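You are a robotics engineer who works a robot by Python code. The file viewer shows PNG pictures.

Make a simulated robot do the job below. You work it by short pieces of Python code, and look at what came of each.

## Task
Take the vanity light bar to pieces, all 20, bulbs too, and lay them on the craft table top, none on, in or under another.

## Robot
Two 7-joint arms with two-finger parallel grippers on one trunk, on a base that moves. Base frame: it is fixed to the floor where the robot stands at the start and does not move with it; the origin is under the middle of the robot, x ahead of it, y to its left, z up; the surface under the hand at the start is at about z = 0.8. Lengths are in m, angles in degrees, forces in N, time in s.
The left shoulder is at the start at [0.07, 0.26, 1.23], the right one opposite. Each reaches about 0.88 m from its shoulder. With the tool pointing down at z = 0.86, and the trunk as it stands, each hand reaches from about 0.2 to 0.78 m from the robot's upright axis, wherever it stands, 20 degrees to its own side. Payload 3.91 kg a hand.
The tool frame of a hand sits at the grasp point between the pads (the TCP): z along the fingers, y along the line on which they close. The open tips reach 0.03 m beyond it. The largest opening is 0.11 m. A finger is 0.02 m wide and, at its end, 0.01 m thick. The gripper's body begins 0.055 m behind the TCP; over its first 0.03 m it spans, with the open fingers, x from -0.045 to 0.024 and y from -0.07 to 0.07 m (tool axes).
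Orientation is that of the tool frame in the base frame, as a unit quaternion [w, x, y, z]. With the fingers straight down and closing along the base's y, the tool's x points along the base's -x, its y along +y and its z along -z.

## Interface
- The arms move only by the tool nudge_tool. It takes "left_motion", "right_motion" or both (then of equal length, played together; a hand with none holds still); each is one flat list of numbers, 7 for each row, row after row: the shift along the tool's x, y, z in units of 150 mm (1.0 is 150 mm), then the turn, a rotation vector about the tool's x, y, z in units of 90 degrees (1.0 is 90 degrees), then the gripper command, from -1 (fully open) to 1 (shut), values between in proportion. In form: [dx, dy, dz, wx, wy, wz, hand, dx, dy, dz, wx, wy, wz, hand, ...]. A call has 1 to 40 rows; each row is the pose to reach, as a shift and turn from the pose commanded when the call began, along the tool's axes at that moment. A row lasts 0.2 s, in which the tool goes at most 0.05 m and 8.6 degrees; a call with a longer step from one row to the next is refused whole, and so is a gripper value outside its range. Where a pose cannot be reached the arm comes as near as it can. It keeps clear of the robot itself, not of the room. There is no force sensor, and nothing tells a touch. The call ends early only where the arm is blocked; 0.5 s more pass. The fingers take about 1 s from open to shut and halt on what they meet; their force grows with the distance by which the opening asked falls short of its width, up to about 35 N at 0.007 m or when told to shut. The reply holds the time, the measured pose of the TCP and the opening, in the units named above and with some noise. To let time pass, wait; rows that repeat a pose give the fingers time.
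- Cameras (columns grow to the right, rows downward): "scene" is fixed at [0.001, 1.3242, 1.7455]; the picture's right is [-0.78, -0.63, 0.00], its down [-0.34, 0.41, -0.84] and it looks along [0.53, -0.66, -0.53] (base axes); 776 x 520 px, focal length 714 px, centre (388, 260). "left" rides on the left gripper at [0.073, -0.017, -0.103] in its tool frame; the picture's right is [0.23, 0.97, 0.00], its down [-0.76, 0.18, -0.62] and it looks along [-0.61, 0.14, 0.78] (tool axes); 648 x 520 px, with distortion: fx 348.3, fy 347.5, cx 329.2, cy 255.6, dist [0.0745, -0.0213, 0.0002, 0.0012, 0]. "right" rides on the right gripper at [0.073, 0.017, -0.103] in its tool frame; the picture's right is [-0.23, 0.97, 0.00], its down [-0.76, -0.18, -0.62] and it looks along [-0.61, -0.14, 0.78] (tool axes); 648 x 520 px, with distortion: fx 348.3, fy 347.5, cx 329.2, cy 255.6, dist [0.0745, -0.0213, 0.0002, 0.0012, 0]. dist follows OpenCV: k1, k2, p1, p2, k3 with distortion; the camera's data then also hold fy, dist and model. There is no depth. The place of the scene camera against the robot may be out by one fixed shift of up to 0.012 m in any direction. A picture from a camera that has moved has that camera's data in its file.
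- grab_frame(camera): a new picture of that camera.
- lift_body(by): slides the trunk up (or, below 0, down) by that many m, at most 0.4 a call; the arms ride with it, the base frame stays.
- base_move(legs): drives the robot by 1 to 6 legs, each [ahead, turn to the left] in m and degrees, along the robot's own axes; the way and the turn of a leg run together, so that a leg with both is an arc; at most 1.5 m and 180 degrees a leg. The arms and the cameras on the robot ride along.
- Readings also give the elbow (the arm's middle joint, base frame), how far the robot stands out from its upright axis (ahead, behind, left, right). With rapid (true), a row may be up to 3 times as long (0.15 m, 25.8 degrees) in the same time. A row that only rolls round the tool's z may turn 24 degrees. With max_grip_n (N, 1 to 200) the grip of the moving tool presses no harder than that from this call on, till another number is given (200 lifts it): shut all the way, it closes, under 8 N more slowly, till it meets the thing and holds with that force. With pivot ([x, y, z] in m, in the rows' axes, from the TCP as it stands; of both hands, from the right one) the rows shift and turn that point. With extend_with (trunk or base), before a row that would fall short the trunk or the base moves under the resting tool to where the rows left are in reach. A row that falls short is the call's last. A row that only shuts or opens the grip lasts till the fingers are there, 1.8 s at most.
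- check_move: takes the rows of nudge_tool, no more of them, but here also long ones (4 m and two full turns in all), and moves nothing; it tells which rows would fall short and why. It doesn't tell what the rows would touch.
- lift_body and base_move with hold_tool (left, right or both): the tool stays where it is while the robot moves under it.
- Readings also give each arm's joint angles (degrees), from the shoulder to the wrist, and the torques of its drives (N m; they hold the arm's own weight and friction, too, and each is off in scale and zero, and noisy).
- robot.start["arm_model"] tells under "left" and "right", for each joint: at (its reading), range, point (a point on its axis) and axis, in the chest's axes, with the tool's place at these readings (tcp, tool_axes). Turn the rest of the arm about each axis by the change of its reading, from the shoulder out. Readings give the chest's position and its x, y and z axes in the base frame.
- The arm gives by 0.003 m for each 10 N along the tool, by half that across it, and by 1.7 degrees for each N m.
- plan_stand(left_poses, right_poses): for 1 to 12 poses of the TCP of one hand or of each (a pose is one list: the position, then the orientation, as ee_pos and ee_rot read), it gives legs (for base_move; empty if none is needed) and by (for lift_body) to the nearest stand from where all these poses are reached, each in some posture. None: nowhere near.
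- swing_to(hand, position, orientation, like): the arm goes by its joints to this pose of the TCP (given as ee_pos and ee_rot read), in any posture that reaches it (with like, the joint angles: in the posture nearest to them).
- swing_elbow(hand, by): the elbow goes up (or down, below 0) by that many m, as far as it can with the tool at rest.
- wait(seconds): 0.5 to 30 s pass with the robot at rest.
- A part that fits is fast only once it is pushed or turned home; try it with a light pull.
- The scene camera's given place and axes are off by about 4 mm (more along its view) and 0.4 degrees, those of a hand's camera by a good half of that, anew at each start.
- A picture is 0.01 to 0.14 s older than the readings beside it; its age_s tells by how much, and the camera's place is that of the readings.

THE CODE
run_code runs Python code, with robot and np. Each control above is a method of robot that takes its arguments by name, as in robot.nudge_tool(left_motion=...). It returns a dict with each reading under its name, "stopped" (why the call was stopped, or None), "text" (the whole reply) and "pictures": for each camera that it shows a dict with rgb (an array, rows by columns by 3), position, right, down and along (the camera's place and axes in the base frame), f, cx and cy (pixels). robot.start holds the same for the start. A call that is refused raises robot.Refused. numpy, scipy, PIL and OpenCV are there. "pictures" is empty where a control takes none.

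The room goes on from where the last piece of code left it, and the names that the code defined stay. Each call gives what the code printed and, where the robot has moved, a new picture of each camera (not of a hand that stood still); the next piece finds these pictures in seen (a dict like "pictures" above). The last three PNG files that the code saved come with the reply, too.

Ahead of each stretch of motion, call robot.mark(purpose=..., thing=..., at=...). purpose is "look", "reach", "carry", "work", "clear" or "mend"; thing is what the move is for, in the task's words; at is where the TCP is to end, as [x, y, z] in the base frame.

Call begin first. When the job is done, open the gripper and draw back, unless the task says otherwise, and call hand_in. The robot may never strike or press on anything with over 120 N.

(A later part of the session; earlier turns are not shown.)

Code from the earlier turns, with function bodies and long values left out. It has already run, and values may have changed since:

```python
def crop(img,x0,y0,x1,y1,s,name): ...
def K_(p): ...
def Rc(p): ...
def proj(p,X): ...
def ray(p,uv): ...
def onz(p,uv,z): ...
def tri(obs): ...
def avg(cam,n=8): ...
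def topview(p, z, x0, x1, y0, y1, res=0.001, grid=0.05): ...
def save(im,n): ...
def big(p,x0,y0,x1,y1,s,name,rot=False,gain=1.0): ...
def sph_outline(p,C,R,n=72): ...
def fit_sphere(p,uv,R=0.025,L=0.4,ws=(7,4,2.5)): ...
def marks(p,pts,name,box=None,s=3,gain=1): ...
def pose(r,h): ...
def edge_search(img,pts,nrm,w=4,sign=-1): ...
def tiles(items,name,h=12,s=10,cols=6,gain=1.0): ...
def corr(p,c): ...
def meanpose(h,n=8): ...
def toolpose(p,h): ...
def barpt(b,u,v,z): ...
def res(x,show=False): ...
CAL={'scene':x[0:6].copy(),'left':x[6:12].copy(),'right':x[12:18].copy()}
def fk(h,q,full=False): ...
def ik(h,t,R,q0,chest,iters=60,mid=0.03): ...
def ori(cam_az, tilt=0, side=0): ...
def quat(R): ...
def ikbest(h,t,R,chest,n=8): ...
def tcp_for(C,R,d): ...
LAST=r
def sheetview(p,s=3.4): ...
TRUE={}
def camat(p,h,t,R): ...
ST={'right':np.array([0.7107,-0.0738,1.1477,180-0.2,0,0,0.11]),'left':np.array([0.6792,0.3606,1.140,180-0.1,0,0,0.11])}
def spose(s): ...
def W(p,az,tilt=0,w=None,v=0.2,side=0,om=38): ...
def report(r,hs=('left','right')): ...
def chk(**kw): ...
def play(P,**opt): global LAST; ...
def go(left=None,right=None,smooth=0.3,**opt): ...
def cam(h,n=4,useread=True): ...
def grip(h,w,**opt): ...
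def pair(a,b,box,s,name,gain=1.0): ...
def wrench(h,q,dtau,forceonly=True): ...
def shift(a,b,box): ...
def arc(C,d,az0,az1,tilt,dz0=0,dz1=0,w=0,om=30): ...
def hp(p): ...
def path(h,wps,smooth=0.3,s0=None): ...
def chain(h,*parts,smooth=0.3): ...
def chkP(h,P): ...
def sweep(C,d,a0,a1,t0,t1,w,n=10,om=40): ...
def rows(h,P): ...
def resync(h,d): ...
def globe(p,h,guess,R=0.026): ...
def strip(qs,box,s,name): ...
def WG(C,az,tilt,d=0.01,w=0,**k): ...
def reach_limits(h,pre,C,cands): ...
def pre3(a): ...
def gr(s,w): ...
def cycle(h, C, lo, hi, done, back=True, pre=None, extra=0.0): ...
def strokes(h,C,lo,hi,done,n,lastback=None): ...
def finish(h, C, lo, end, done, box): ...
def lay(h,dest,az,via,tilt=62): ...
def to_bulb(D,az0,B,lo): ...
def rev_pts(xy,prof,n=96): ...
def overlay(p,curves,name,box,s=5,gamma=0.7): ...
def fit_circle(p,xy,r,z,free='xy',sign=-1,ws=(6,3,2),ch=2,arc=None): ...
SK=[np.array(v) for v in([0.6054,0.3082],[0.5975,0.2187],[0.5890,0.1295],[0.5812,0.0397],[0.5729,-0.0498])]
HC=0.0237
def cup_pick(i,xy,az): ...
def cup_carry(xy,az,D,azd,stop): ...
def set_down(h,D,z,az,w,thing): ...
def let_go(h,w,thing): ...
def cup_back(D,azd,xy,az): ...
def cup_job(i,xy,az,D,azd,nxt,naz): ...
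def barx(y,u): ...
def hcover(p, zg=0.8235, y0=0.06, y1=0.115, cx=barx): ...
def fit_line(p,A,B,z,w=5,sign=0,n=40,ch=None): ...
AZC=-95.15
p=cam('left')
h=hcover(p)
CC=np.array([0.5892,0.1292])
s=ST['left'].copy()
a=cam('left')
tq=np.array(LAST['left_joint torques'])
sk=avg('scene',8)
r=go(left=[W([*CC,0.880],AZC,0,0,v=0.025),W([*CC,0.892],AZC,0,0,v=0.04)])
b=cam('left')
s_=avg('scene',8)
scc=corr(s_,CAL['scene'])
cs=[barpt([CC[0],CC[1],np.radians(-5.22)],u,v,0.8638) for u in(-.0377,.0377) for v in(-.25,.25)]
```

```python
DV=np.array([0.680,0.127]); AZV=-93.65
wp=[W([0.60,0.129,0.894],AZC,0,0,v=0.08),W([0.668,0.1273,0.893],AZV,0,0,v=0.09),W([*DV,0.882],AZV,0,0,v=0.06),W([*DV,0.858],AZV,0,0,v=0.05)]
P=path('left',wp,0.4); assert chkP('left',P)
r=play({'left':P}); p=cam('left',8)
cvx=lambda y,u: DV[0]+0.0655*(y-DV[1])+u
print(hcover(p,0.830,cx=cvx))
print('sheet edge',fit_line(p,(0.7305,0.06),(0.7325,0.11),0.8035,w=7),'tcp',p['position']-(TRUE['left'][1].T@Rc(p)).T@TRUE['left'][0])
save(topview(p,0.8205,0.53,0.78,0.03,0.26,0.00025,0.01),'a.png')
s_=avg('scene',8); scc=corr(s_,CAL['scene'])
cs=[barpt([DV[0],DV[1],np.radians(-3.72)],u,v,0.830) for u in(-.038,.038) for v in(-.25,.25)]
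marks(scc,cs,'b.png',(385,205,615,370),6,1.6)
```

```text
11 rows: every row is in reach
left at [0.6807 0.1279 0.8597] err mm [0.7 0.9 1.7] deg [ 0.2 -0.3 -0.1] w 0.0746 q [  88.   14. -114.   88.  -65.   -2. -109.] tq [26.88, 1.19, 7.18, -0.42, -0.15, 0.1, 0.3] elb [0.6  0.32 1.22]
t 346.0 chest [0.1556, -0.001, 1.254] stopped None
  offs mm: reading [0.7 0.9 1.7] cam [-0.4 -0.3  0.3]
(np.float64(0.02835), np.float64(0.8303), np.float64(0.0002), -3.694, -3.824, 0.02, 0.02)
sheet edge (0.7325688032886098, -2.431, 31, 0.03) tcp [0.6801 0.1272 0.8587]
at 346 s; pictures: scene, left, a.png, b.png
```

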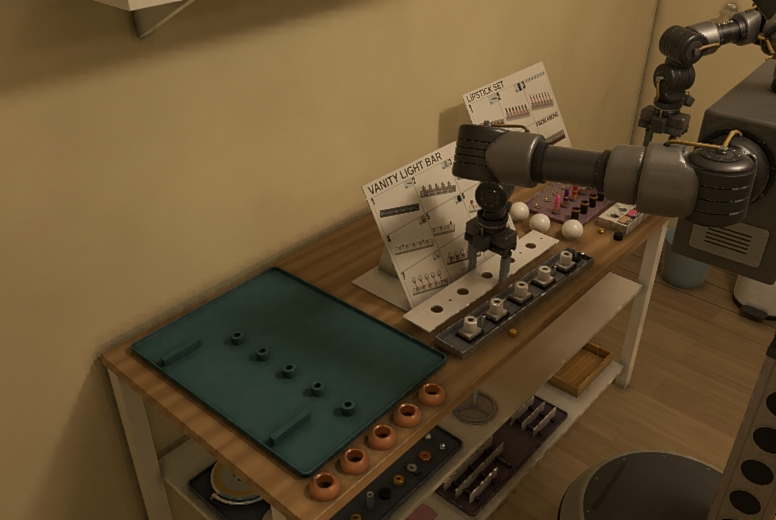

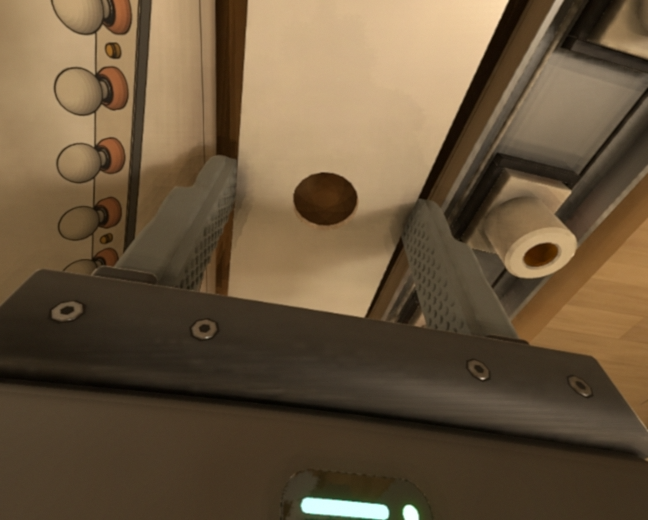

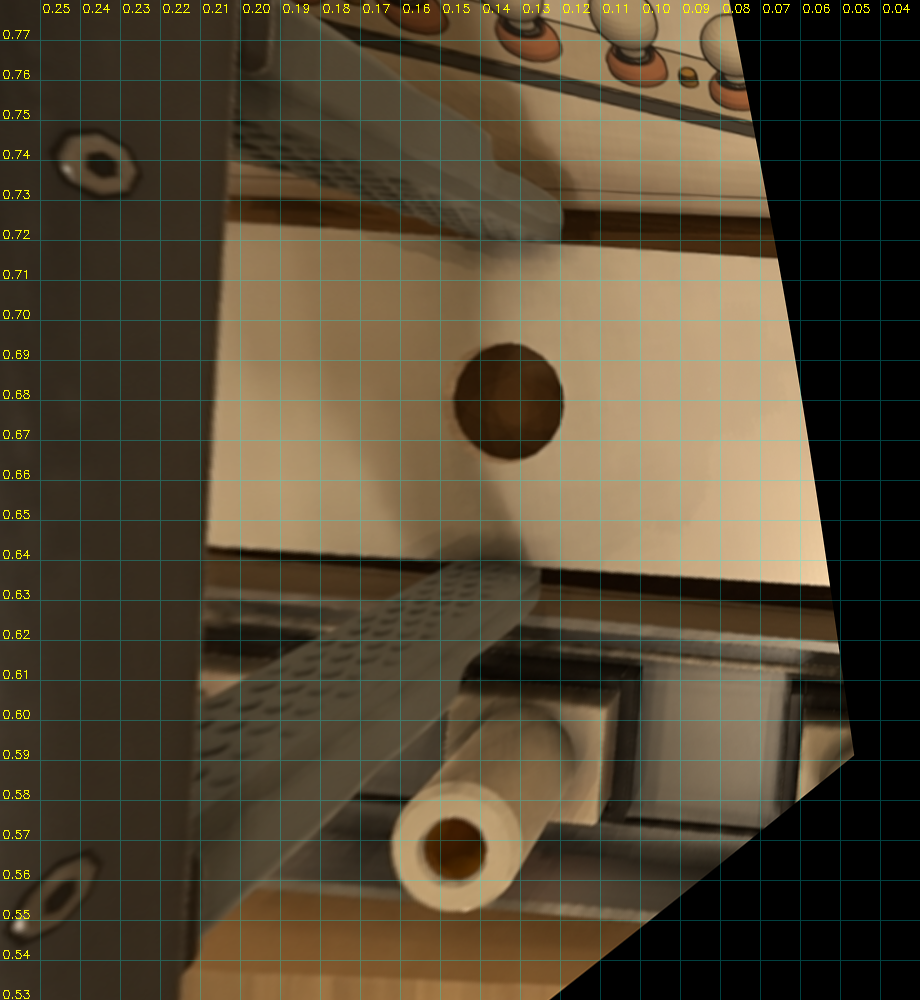

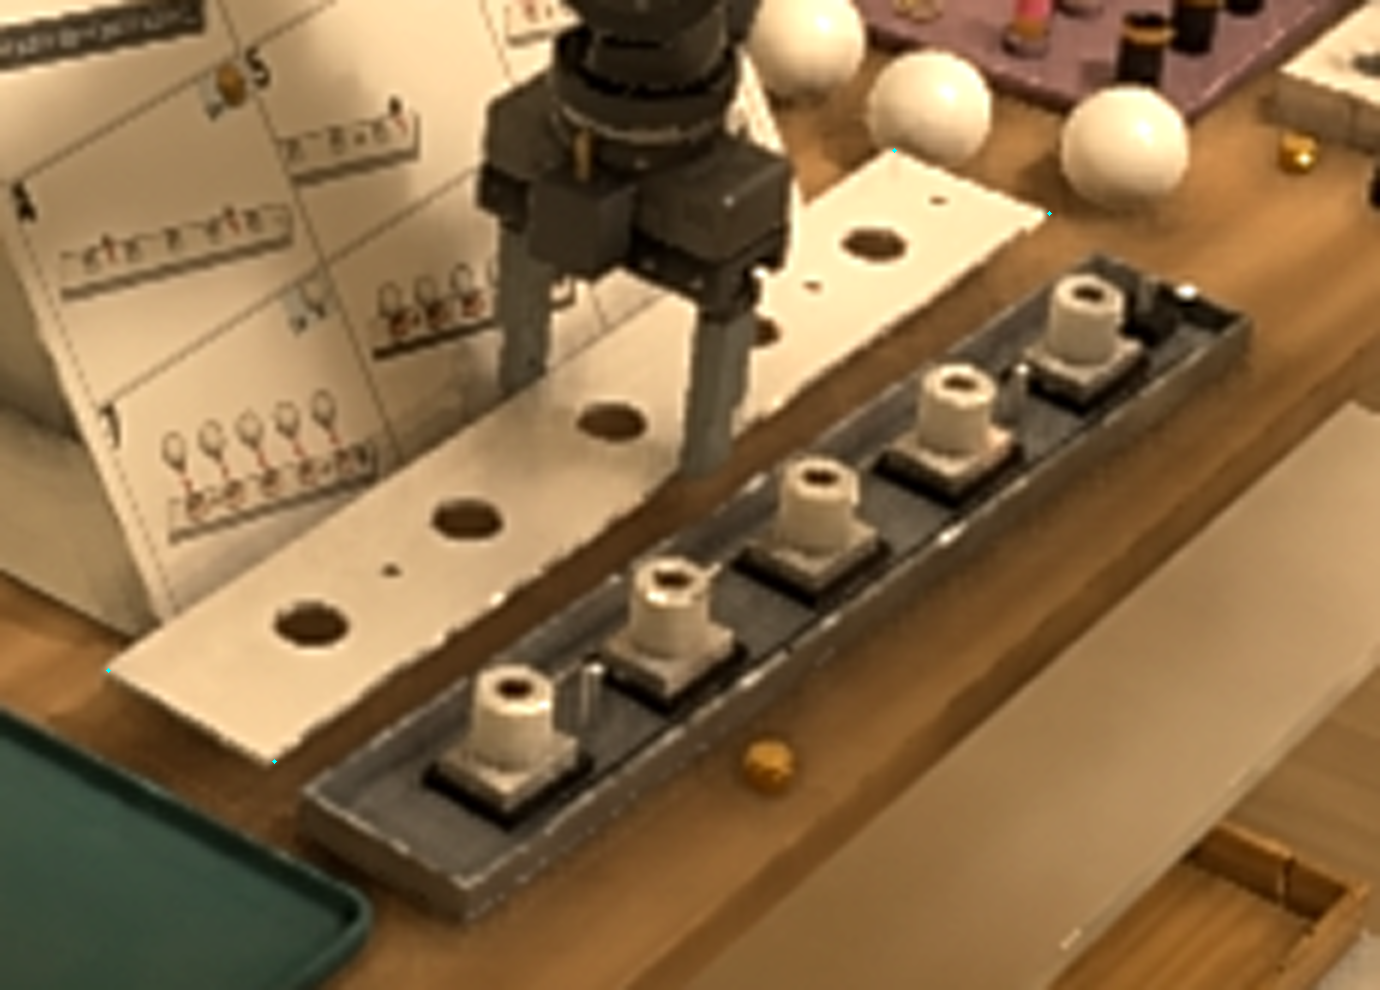

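```python
a=cam('left'); s=avg('scene',4)
big(a,0,0,648,520,1.5,'l.png'); big(s,0,0,776,520,1.5,'s.png')
print(HC)
```

```text
offs mm: reading [0.7 0.9 1.7] cam [-0.4 -0.3  0.3]
0.0237
at 346 s; pictures: l.png, s.png
```

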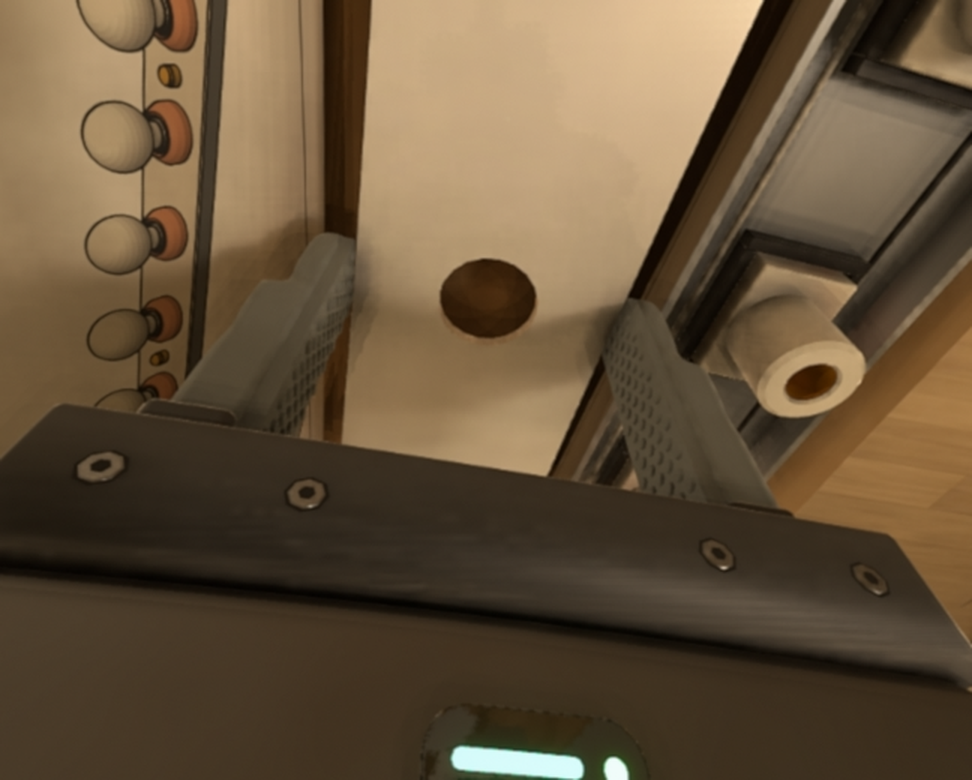

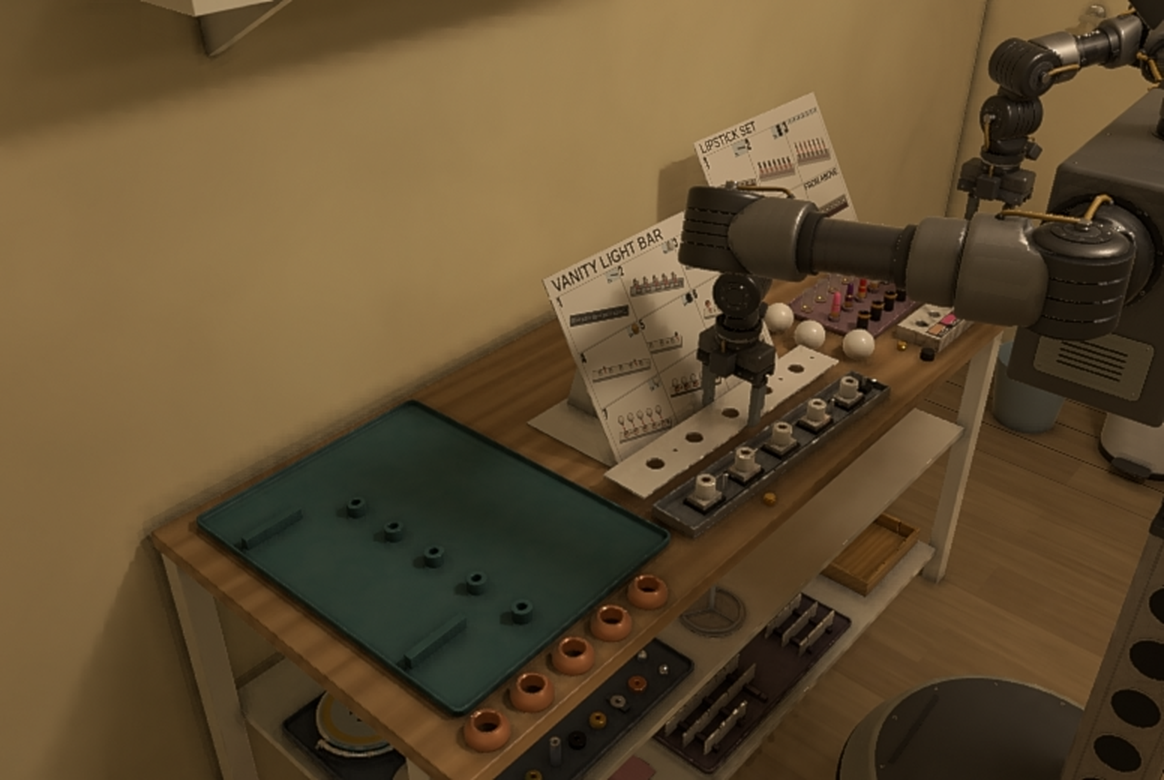

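```python
robot.mark(purpose='carry',thing='cover',at=[0.680,0.127,0.8305])
tq0=np.array(LAST['left_joint torques'])
P=path('left',[W([*DV,0.837],AZV,0,0,v=0.04),W([*DV,0.8305],AZV,0,0,v=0.012)]); assert chkP('left',P); r=play({'left':P})
print(wrench('left',r['left_joint angles'],np.array(r['left_joint torques'])-tq0)[0])
b=cam('left'); s=avg('scene',4)
pair(a,b,(0,0,648,400),1.2,'l.png'); big(s,380,180,640,380,4,'s.png')
```

```text
7 rows: every row is in reach
left at [0.6808 0.1282 0.8319] err mm [0.8 1.2 1.4] deg [ 0.2 -0.   0.1] w 0.0746 q [  85.   13. -115.   85.  -63.   -3. -111.] tq [24.67, -0.11, 6.18, -1.08, -0.01, 0.06, 0.25] elb [0.6  0.32 1.21]
t 347.6 chest [0.1552, -0.0009, 1.2541] stopped None
[ 0.6242 -0.7121 -5.4772]
  offs mm: reading [0.8 1.2 1.4] cam [-0.  -1.1  2.3]
at 348 s; pictures: scene, left, l.png, s.png
```

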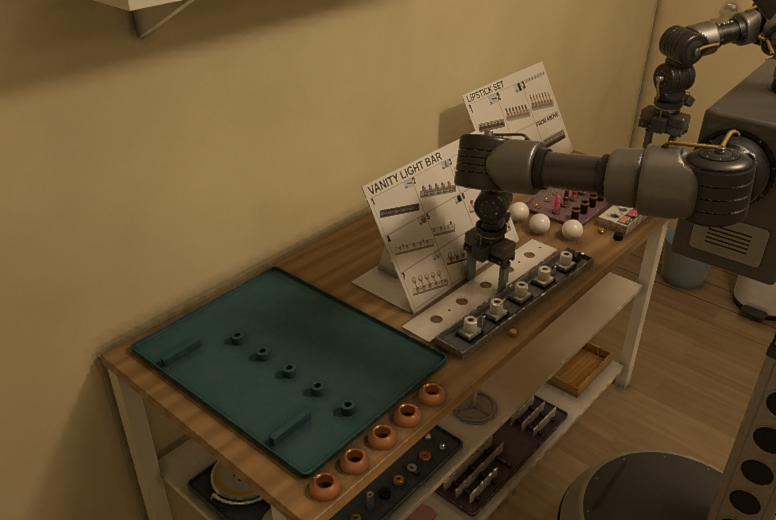

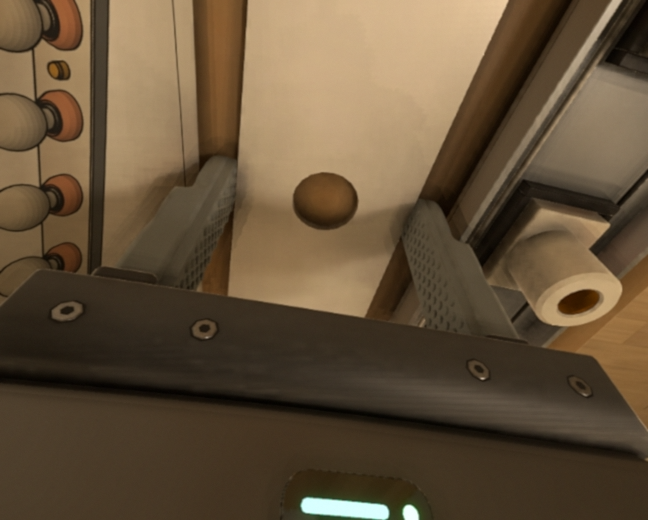

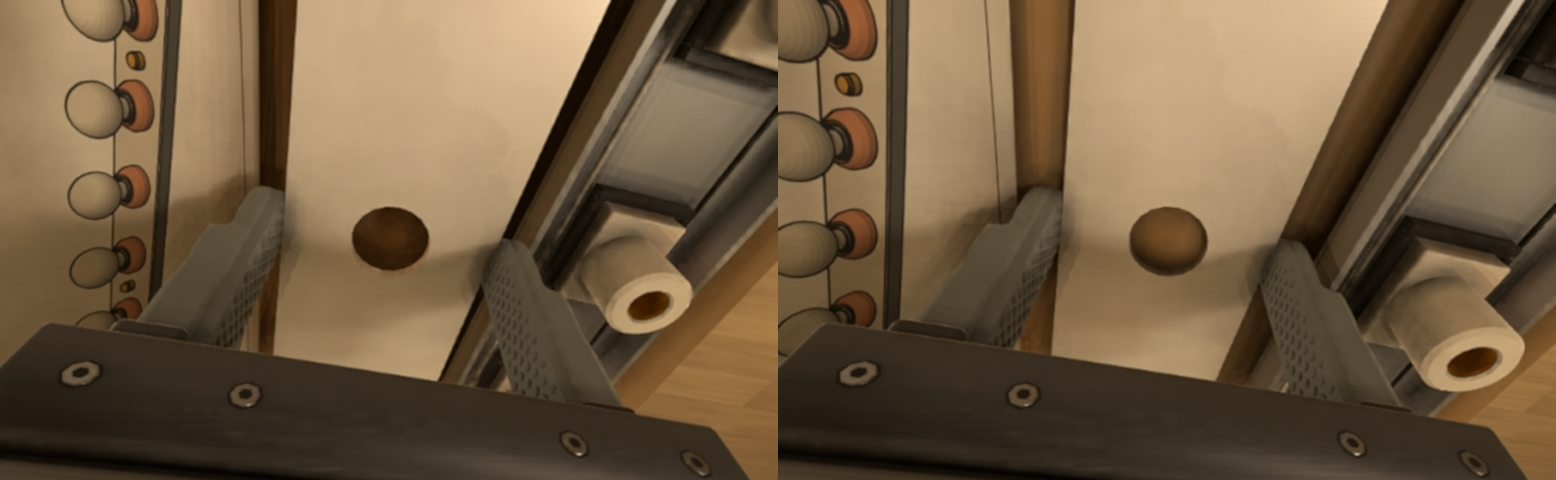

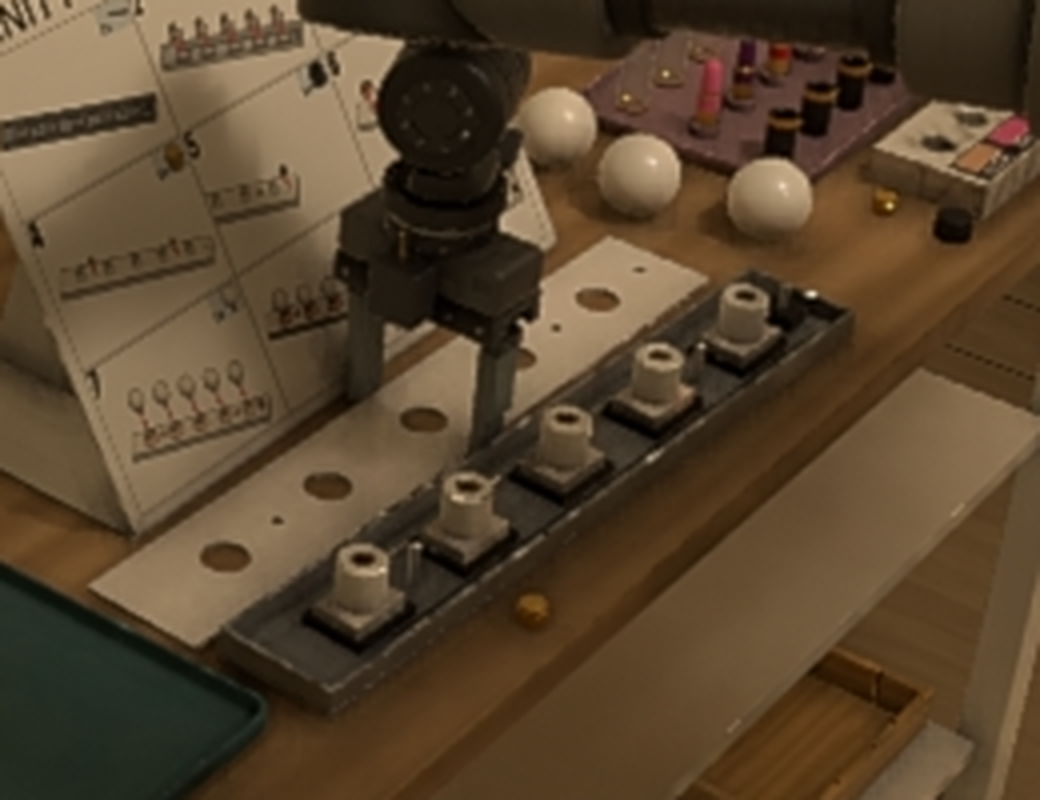

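```python
a,b=let_go('left',0.0795,'cover')
pair(a,b,(150,50,520,330),2.1,'l.png')
```

```text
offs mm: reading [0.8 1.2 1.4] cam [-0.  -1.1  2.3]
left at [0.6816 0.1249 0.8304] err mm [ 1.6 -2.1 -0.1] deg [ 0. -0.  0.] w 0.0789 q [  84.   13. -115.   85.  -63.   -3. -111.] tq [25.96, -0.02, 6.22, 0.01, -0.2, 0.22, 0.35] elb [0.6  0.32 1.2 ]
t 348.9 chest [0.1552, -0.0009, 1.254] stopped None
  offs mm: reading [ 1.6 -2.1 -0.1] cam [ 0.7 -0.1  0.1]
F change [-1.4689  0.4207  3.1252] part shift [0.39 2.5  1.  ]
at 349 s; pictures: scene, left, l.png
```

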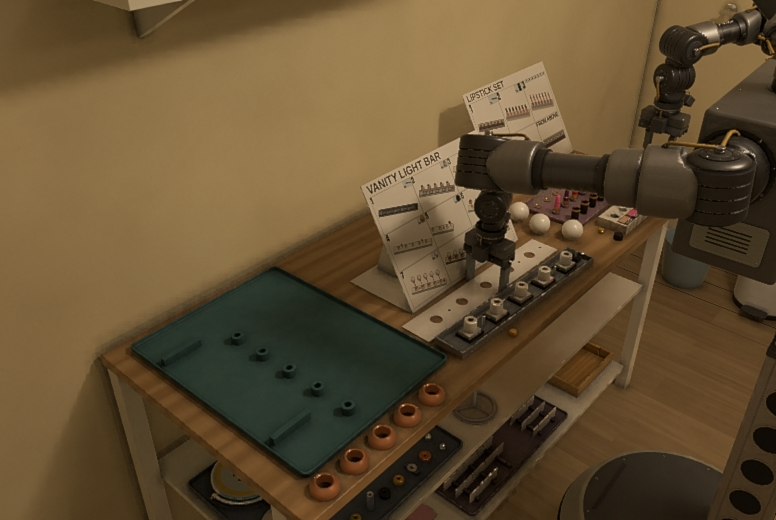

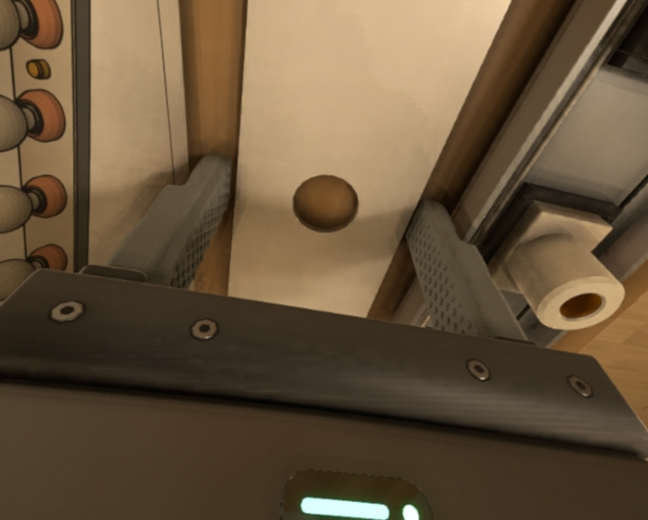

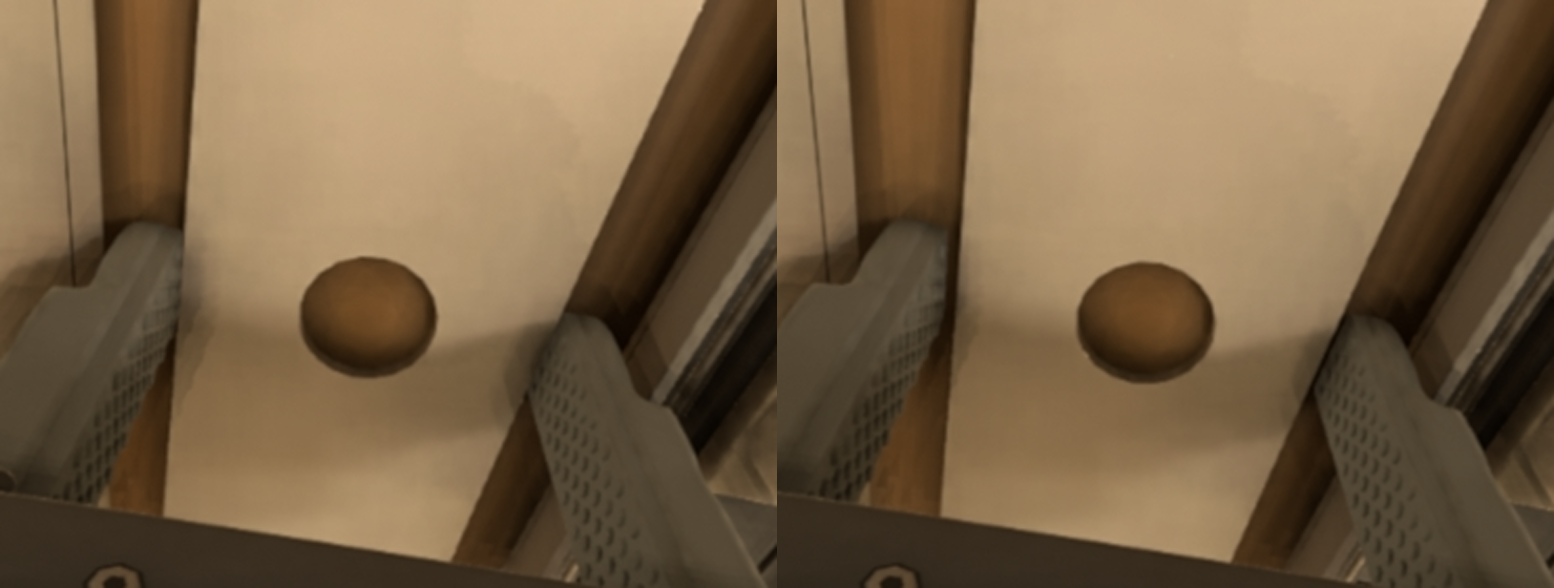

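```python
print(SK)
robot.mark(purpose='clear',thing='cover',at=[0.680,0.127,0.895])
AZS=-95.25
P1=path('left',[W([*DV,0.855],AZV,0,0.0795,v=0.06),W([*DV,0.89],AZV,0,0.0795,v=0.12)])
assert chkP('left',P1); play({'left':P1})
robot.mark(purpose='reach',thing='socket',at=[*SK[2][:2],0.893])
P=path('left',[W([*SK[2][:2],0.893],AZS,0,0.045,v=0.12)]); assert chkP('left',P); play({'left':P})
a=cam('left'); s=avg('scene',4)
print(fit_circle(a,SK[2][:2],0.0133,0.8465,'xyz'),fit_circle(a,SK[2][:2],0.0133,0.8465,'xy'))
big(a,0,0,648,400,2,'l.png'); big(s,380,180,640,380,4,'s.png')
```

```text
[array([0.6054, 0.3082]), array([0.5975, 0.2187]), array([0.589 , 0.1295]), array([0.5812, 0.0397]), array([ 0.5729, -0.0498])]
5 rows: every row is in reach
left at [0.6803 0.1272 0.8902] err mm [0.3 0.2 0.2] deg [0.  0.2 0. ] w 0.0789 q [  92.   14. -114.   91.  -66.    1. -107.] tq [26.13, 1.31, 7.13, -0.81, -0.37, 0.24, 0.12] elb [0.6  0.33 1.25]
t 351.2 chest [0.1553, -0.0009, 1.254] stopped None
6 rows: every row is in reach
left at [0.5903 0.1289 0.8924] err mm [ 1.3 -0.6 -0.6] deg [-0.3 -0.2  0.3] w 0.0452 q [  91.   18. -113.  113.  -68.   -8.  -91.] tq [22.94, -0.11, 6.05, -0.4, -0.24, 0.26, 0.22] elb [0.6  0.35 1.25]
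t 353.1 chest [0.1554, -0.001, 1.254] stopped None
  offs mm: reading [ 1.3 -0.6 -0.6] cam [ 1.4 -1.1 -0.5]
(array([0.5885, 0.1289, 0.8474, 0.0133]), np.int64(73), 0.05) (array([0.5884, 0.1294, 0.8465, 0.0133]), np.int64(73), 0.08)
at 353 s; pictures: scene, left, l.png, s.png
```

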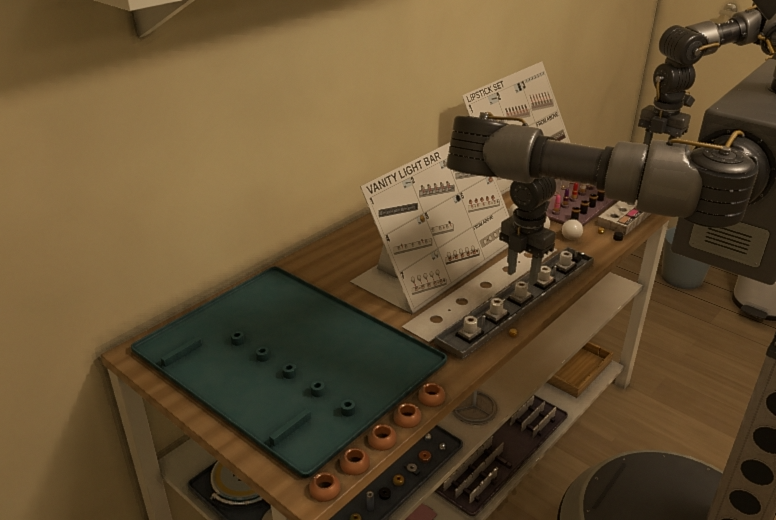

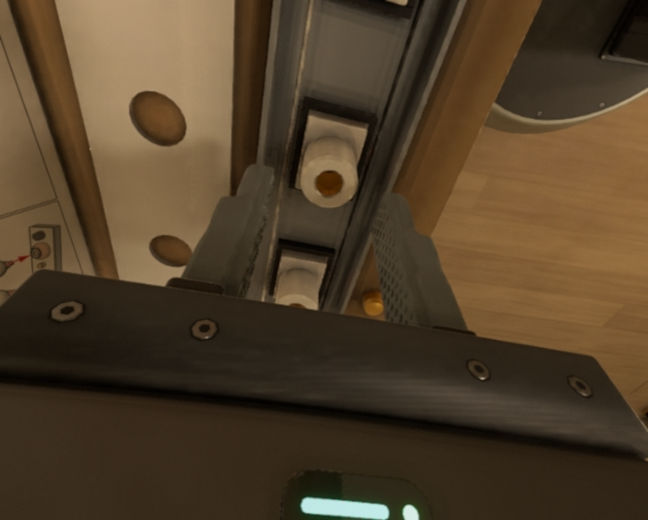

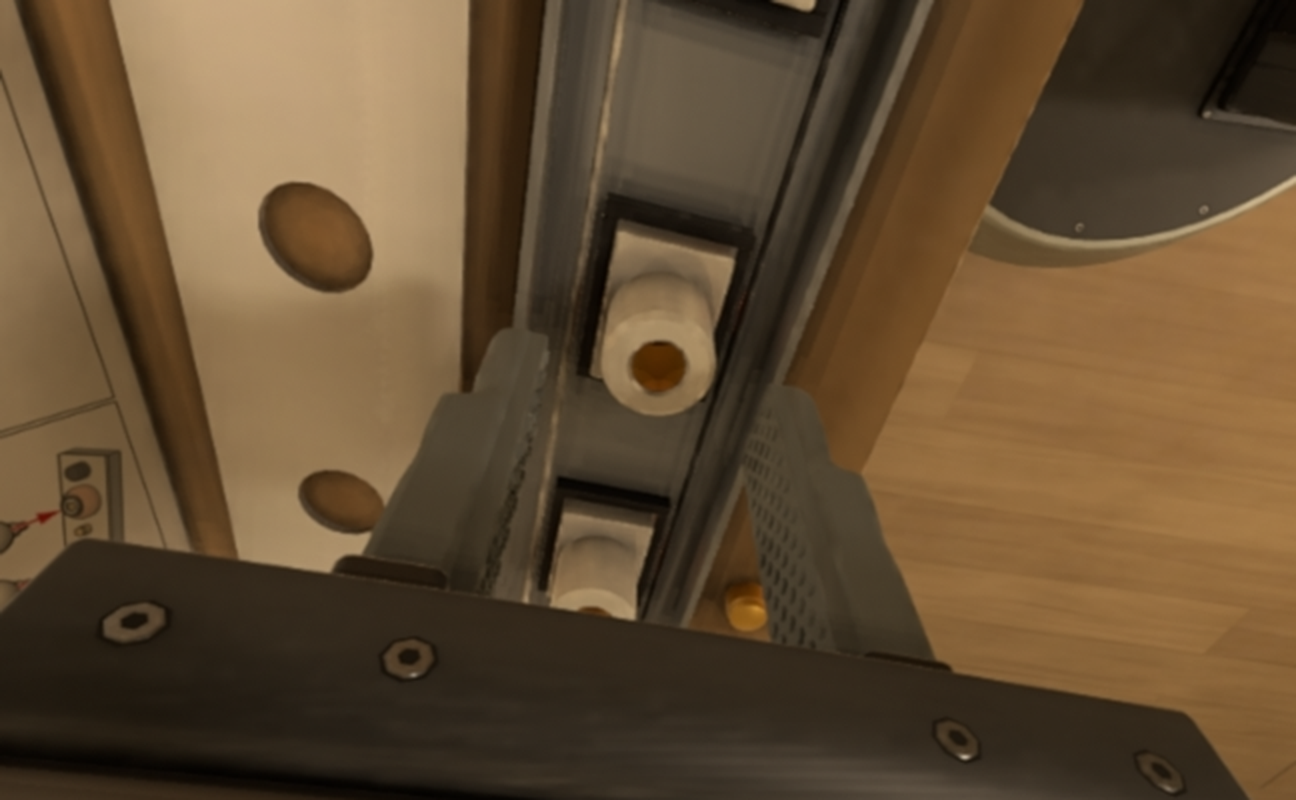

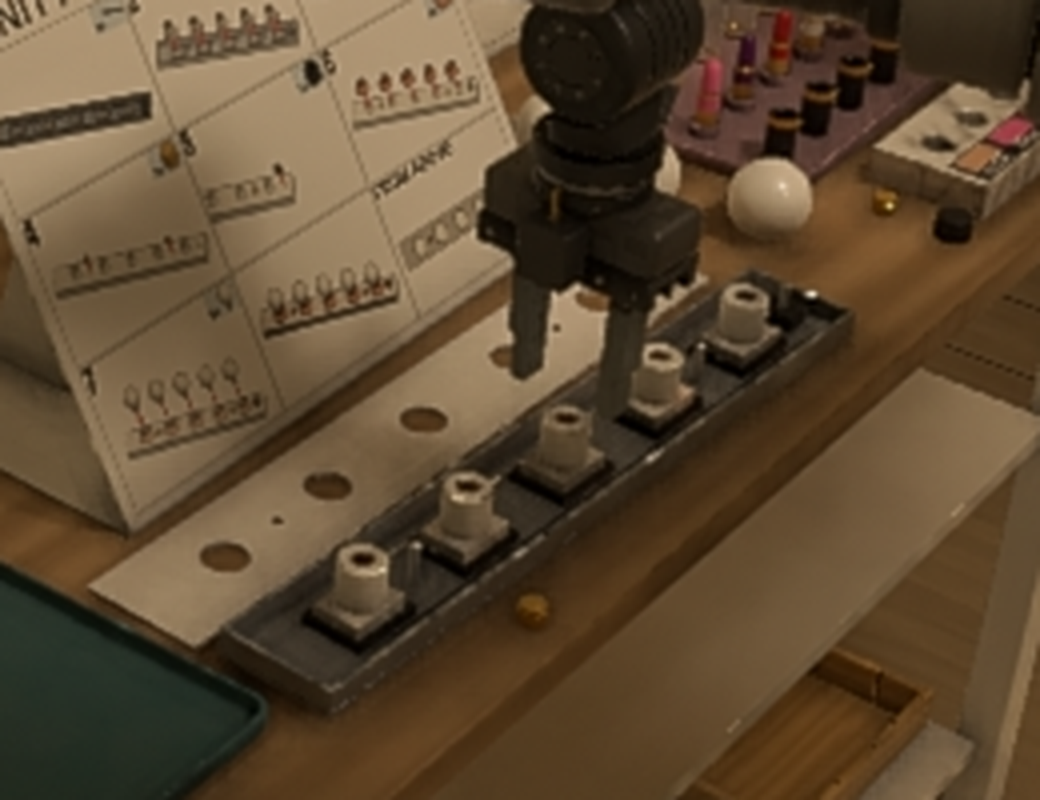

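```python
G=np.array([0.5877,0.1297]); ZG=0.855
robot.mark(purpose='reach',thing='socket',at=[*G,ZG])
P=path('left',[W([*G,ZG],AZS,0,0.04,v=0.08)]); assert chkP('left',P); play({'left':P})
r=grip('left',0,max_grip_n=20); tq0=np.array(r['left_joint torques'])
a=cam('left'); s0=avg('scene',4)
robot.mark(purpose='work',thing='socket',at=[*G,ZG+0.005])
r=go(left=[W([*G,ZG+0.005],AZS,0,0,v=0.012)])
print(wrench('left',r['left_joint angles'],np.array(r['left_joint torques'])-tq0)[0])
b=cam('left'); s=avg('scene',4)
print('socket',shift(a,b,(300,200,360,280)),'pocket',shift(a,b,(290,100,390,150)),'cover',shift(a,b,(80,70,170,160)))
pair(a,b,(150,0,520,330),2.1,'l.png'); pair(s0,s,(430,230,600,370),4.5,'s.png')
```

```text
4 rows: every row is in reach
left at [0.5888 0.1303 0.8549] err mm [ 1.1  0.6 -0.1] deg [-0.  -0.2 -0. ] w 0.0401 q [  87.   17. -115.  109.  -66.  -11.  -94.] tq [23.2, 0.82, 6.45, 0.93, -0.23, 0.15, 0.32] elb [0.59 0.34 1.22]
t 354.9 chest [0.1554, -0.0009, 1.254] stopped None
left at [0.5911 0.1303 0.8551] err mm [3.4 0.6 0.1] deg [ 0.1 -0.1 -0. ] w 0.0261 q [  87.   17. -115.  109.  -66.  -11.  -94.] tq [23.15, -0.39, 6.23, 0.47, -0.26, 0.06, 0.28] elb [0.59 0.34 1.22]
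t 356.3 chest [0.1554, -0.0009, 1.254] stopped None
  offs mm: reading [3.4 0.6 0.1] cam [ 2.9 -0.1  1.2]
left at [0.589  0.1294 0.8615] err mm [ 1.3 -0.3  1.5] deg [ 0.1 -0.1 -0. ] w 0.0261 q [  87.   17. -114.  110.  -67.  -11.  -94.] tq [23.6, 0.88, 7.12, 1.01, -0.18, 0.24, 0.22] elb [0.6  0.34 1.22]
t 357.6 chest [0.1554, -0.0009, 1.254] stopped None
[-0.9049  0.0621  3.3485]
  offs mm: reading [ 1.3 -0.3  1.5] cam [-0.1 -1.1  0.7]
socket [-0.2  -0.46  0.94] pocket [-0.79 -2.98  0.96] cover [ 4.72 -3.08  0.99]
at 358 s; pictures: scene, left, l.png, s.png
```

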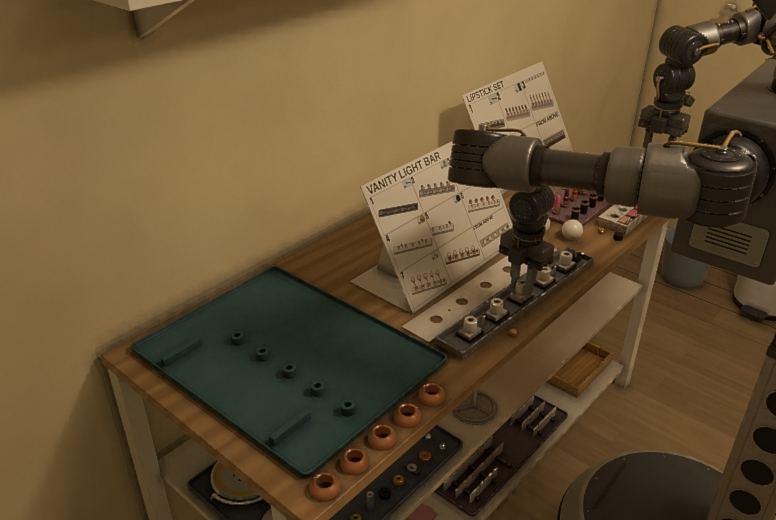

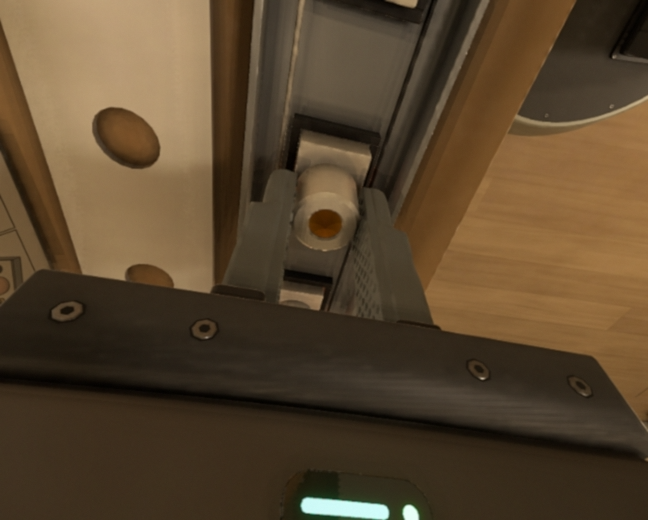

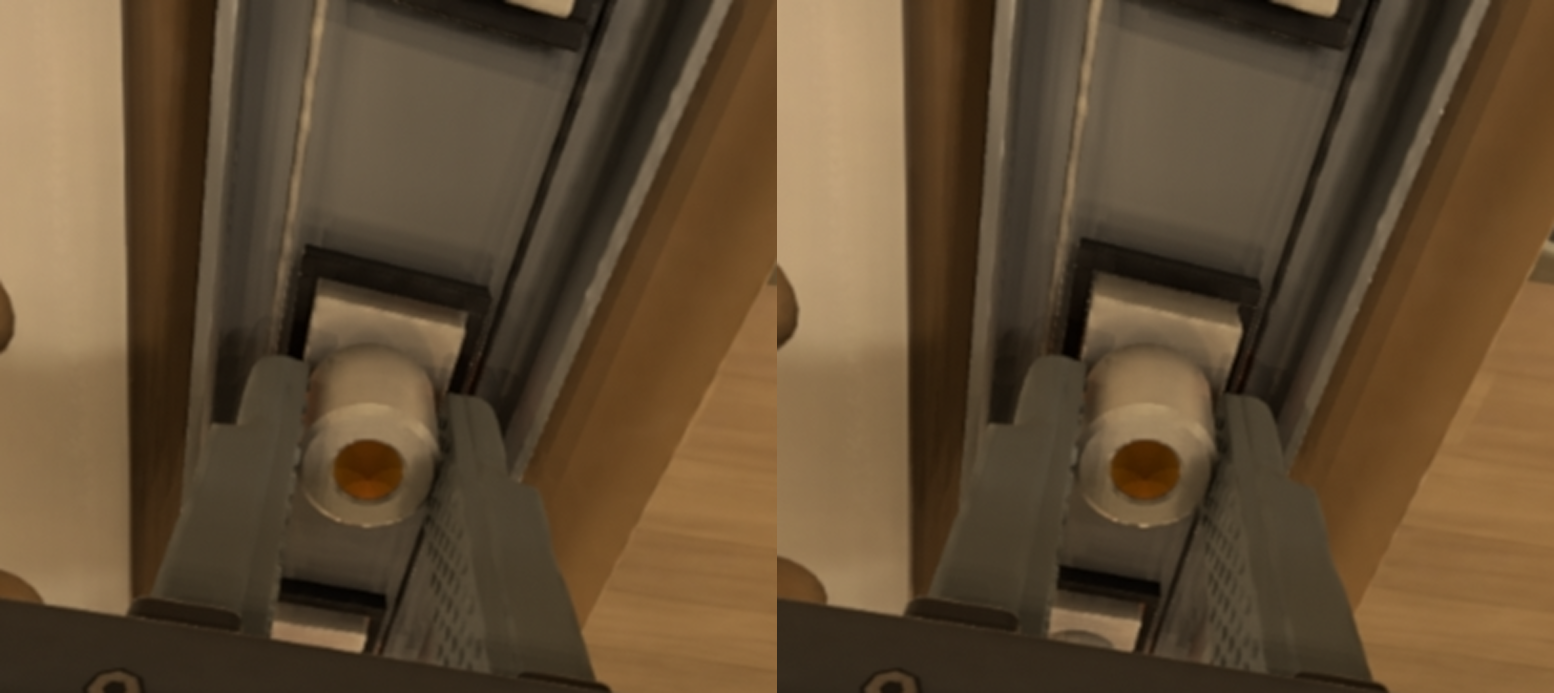

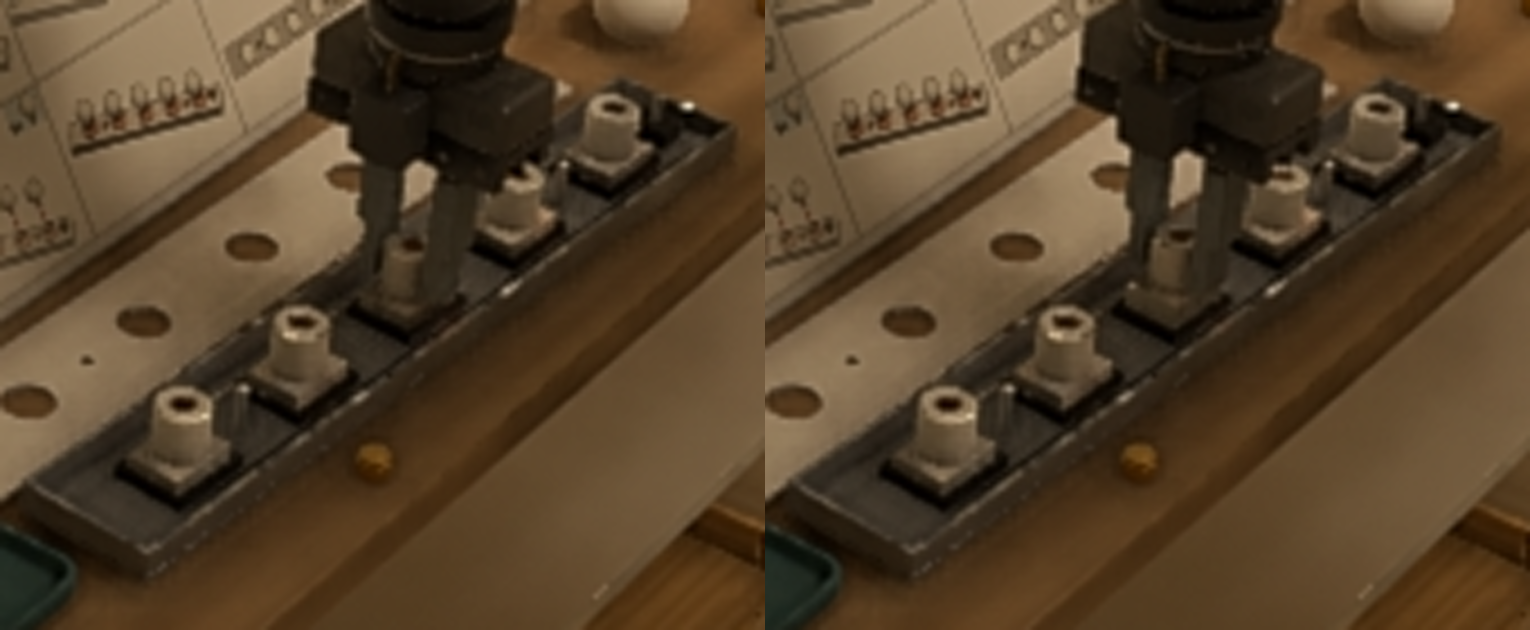

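```python
D2=np.array([0.556,0.440])
robot.mark(purpose='carry',thing='socket',at=[*D2,0.85])
P=path('left',[W([*G,0.875],AZS,0,0,v=0.04),W([*G,0.915],AZS,0,0,v=0.12),W([0.560,0.36,0.915],-93,0,0,v=0.2),W([*D2,0.895],-92.3,0,0,v=0.14),W([*D2,0.875],-92.3,0,0,v=0.08)]); assert chkP('left',P); play({'left':P})
a=cam('left'); s=avg('scene',6)
big(a,0,0,648,400,2,'l.png'); big(s,390,260,570,420,6,'s.png',gain=1.4)
```

```text
16 rows: every row is in reach
left at [0.556  0.4395 0.8753] err mm [ 0.  -0.5  0.3] deg [ 0.3 -0.   0.2] w 0.0261 q [  95.   64. -124.  114.  -63.   -9. -135.] tq [17.39, -0.49, 6.43, 0.34, -0.3, 0.15, 0.44] elb [0.42 0.59 1.25]
t 361.4 chest [0.1561, 0.0002, 1.2514] stopped None
  offs mm: reading [ 0.  -0.5  0.3] cam [ 1.3 -0.   0.6]
at 361 s; pictures: scene, left, l.png, s.png
```

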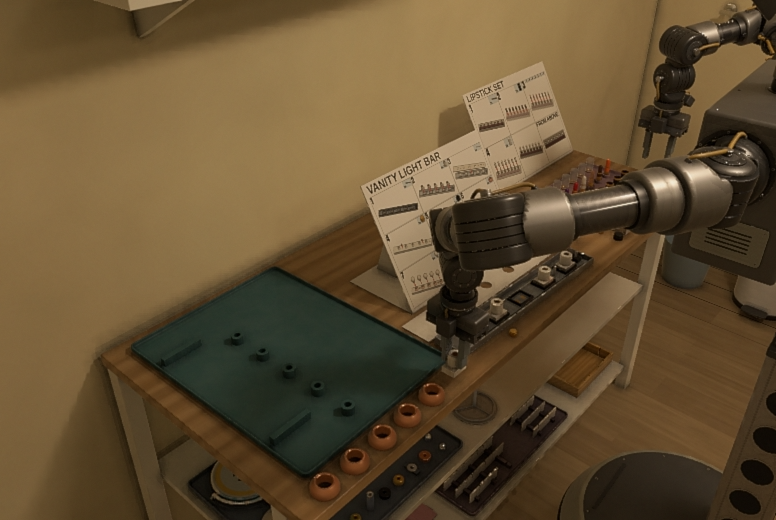

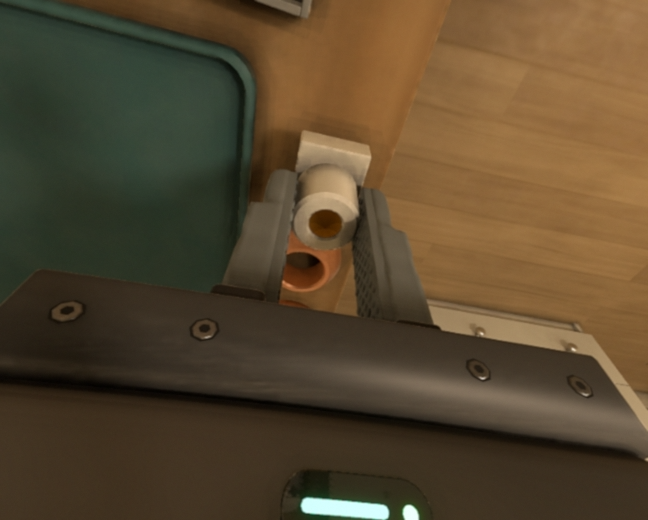

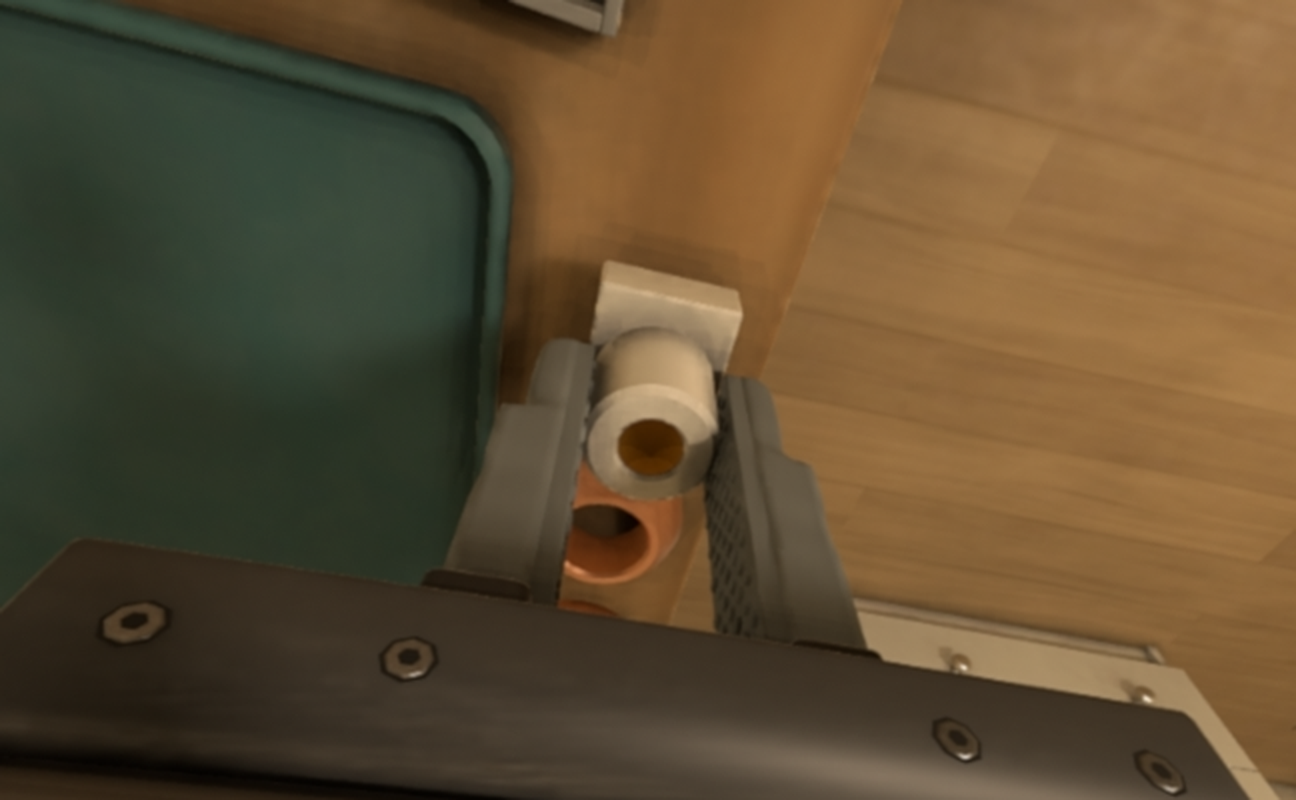

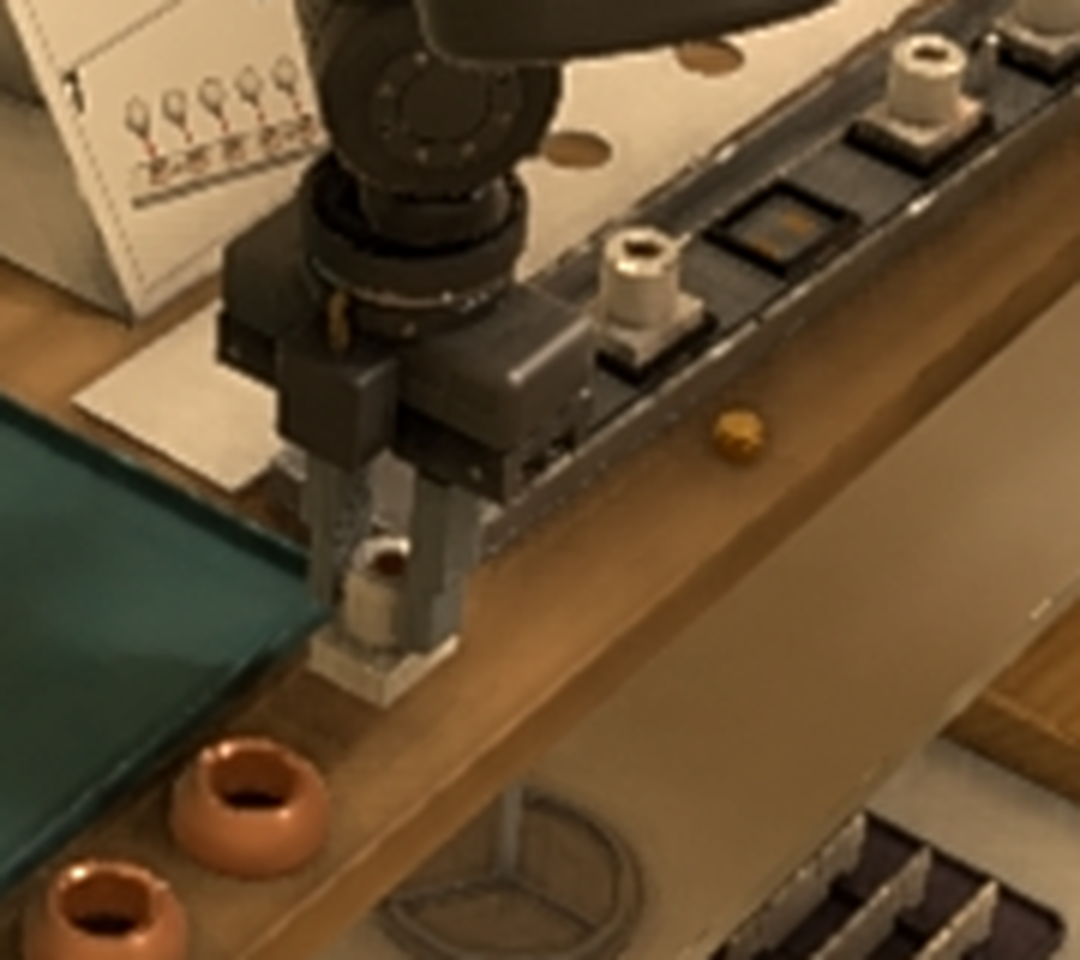

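```python
c,n,e=fit_circle(a,D2,0.0133,0.8665,'xyz'); print(c,n,e)
big(a,285,115,385,215,10,'l.png',gain=1.2); big(s,432,340,476,384,20,'s.png',gain=1.6)
sc=corr(s,CAL['scene'])
```

```text
[0.5566 0.4387 0.8666 0.0133] 57 0.08
at 361 s; pictures: l.png, s.png
```

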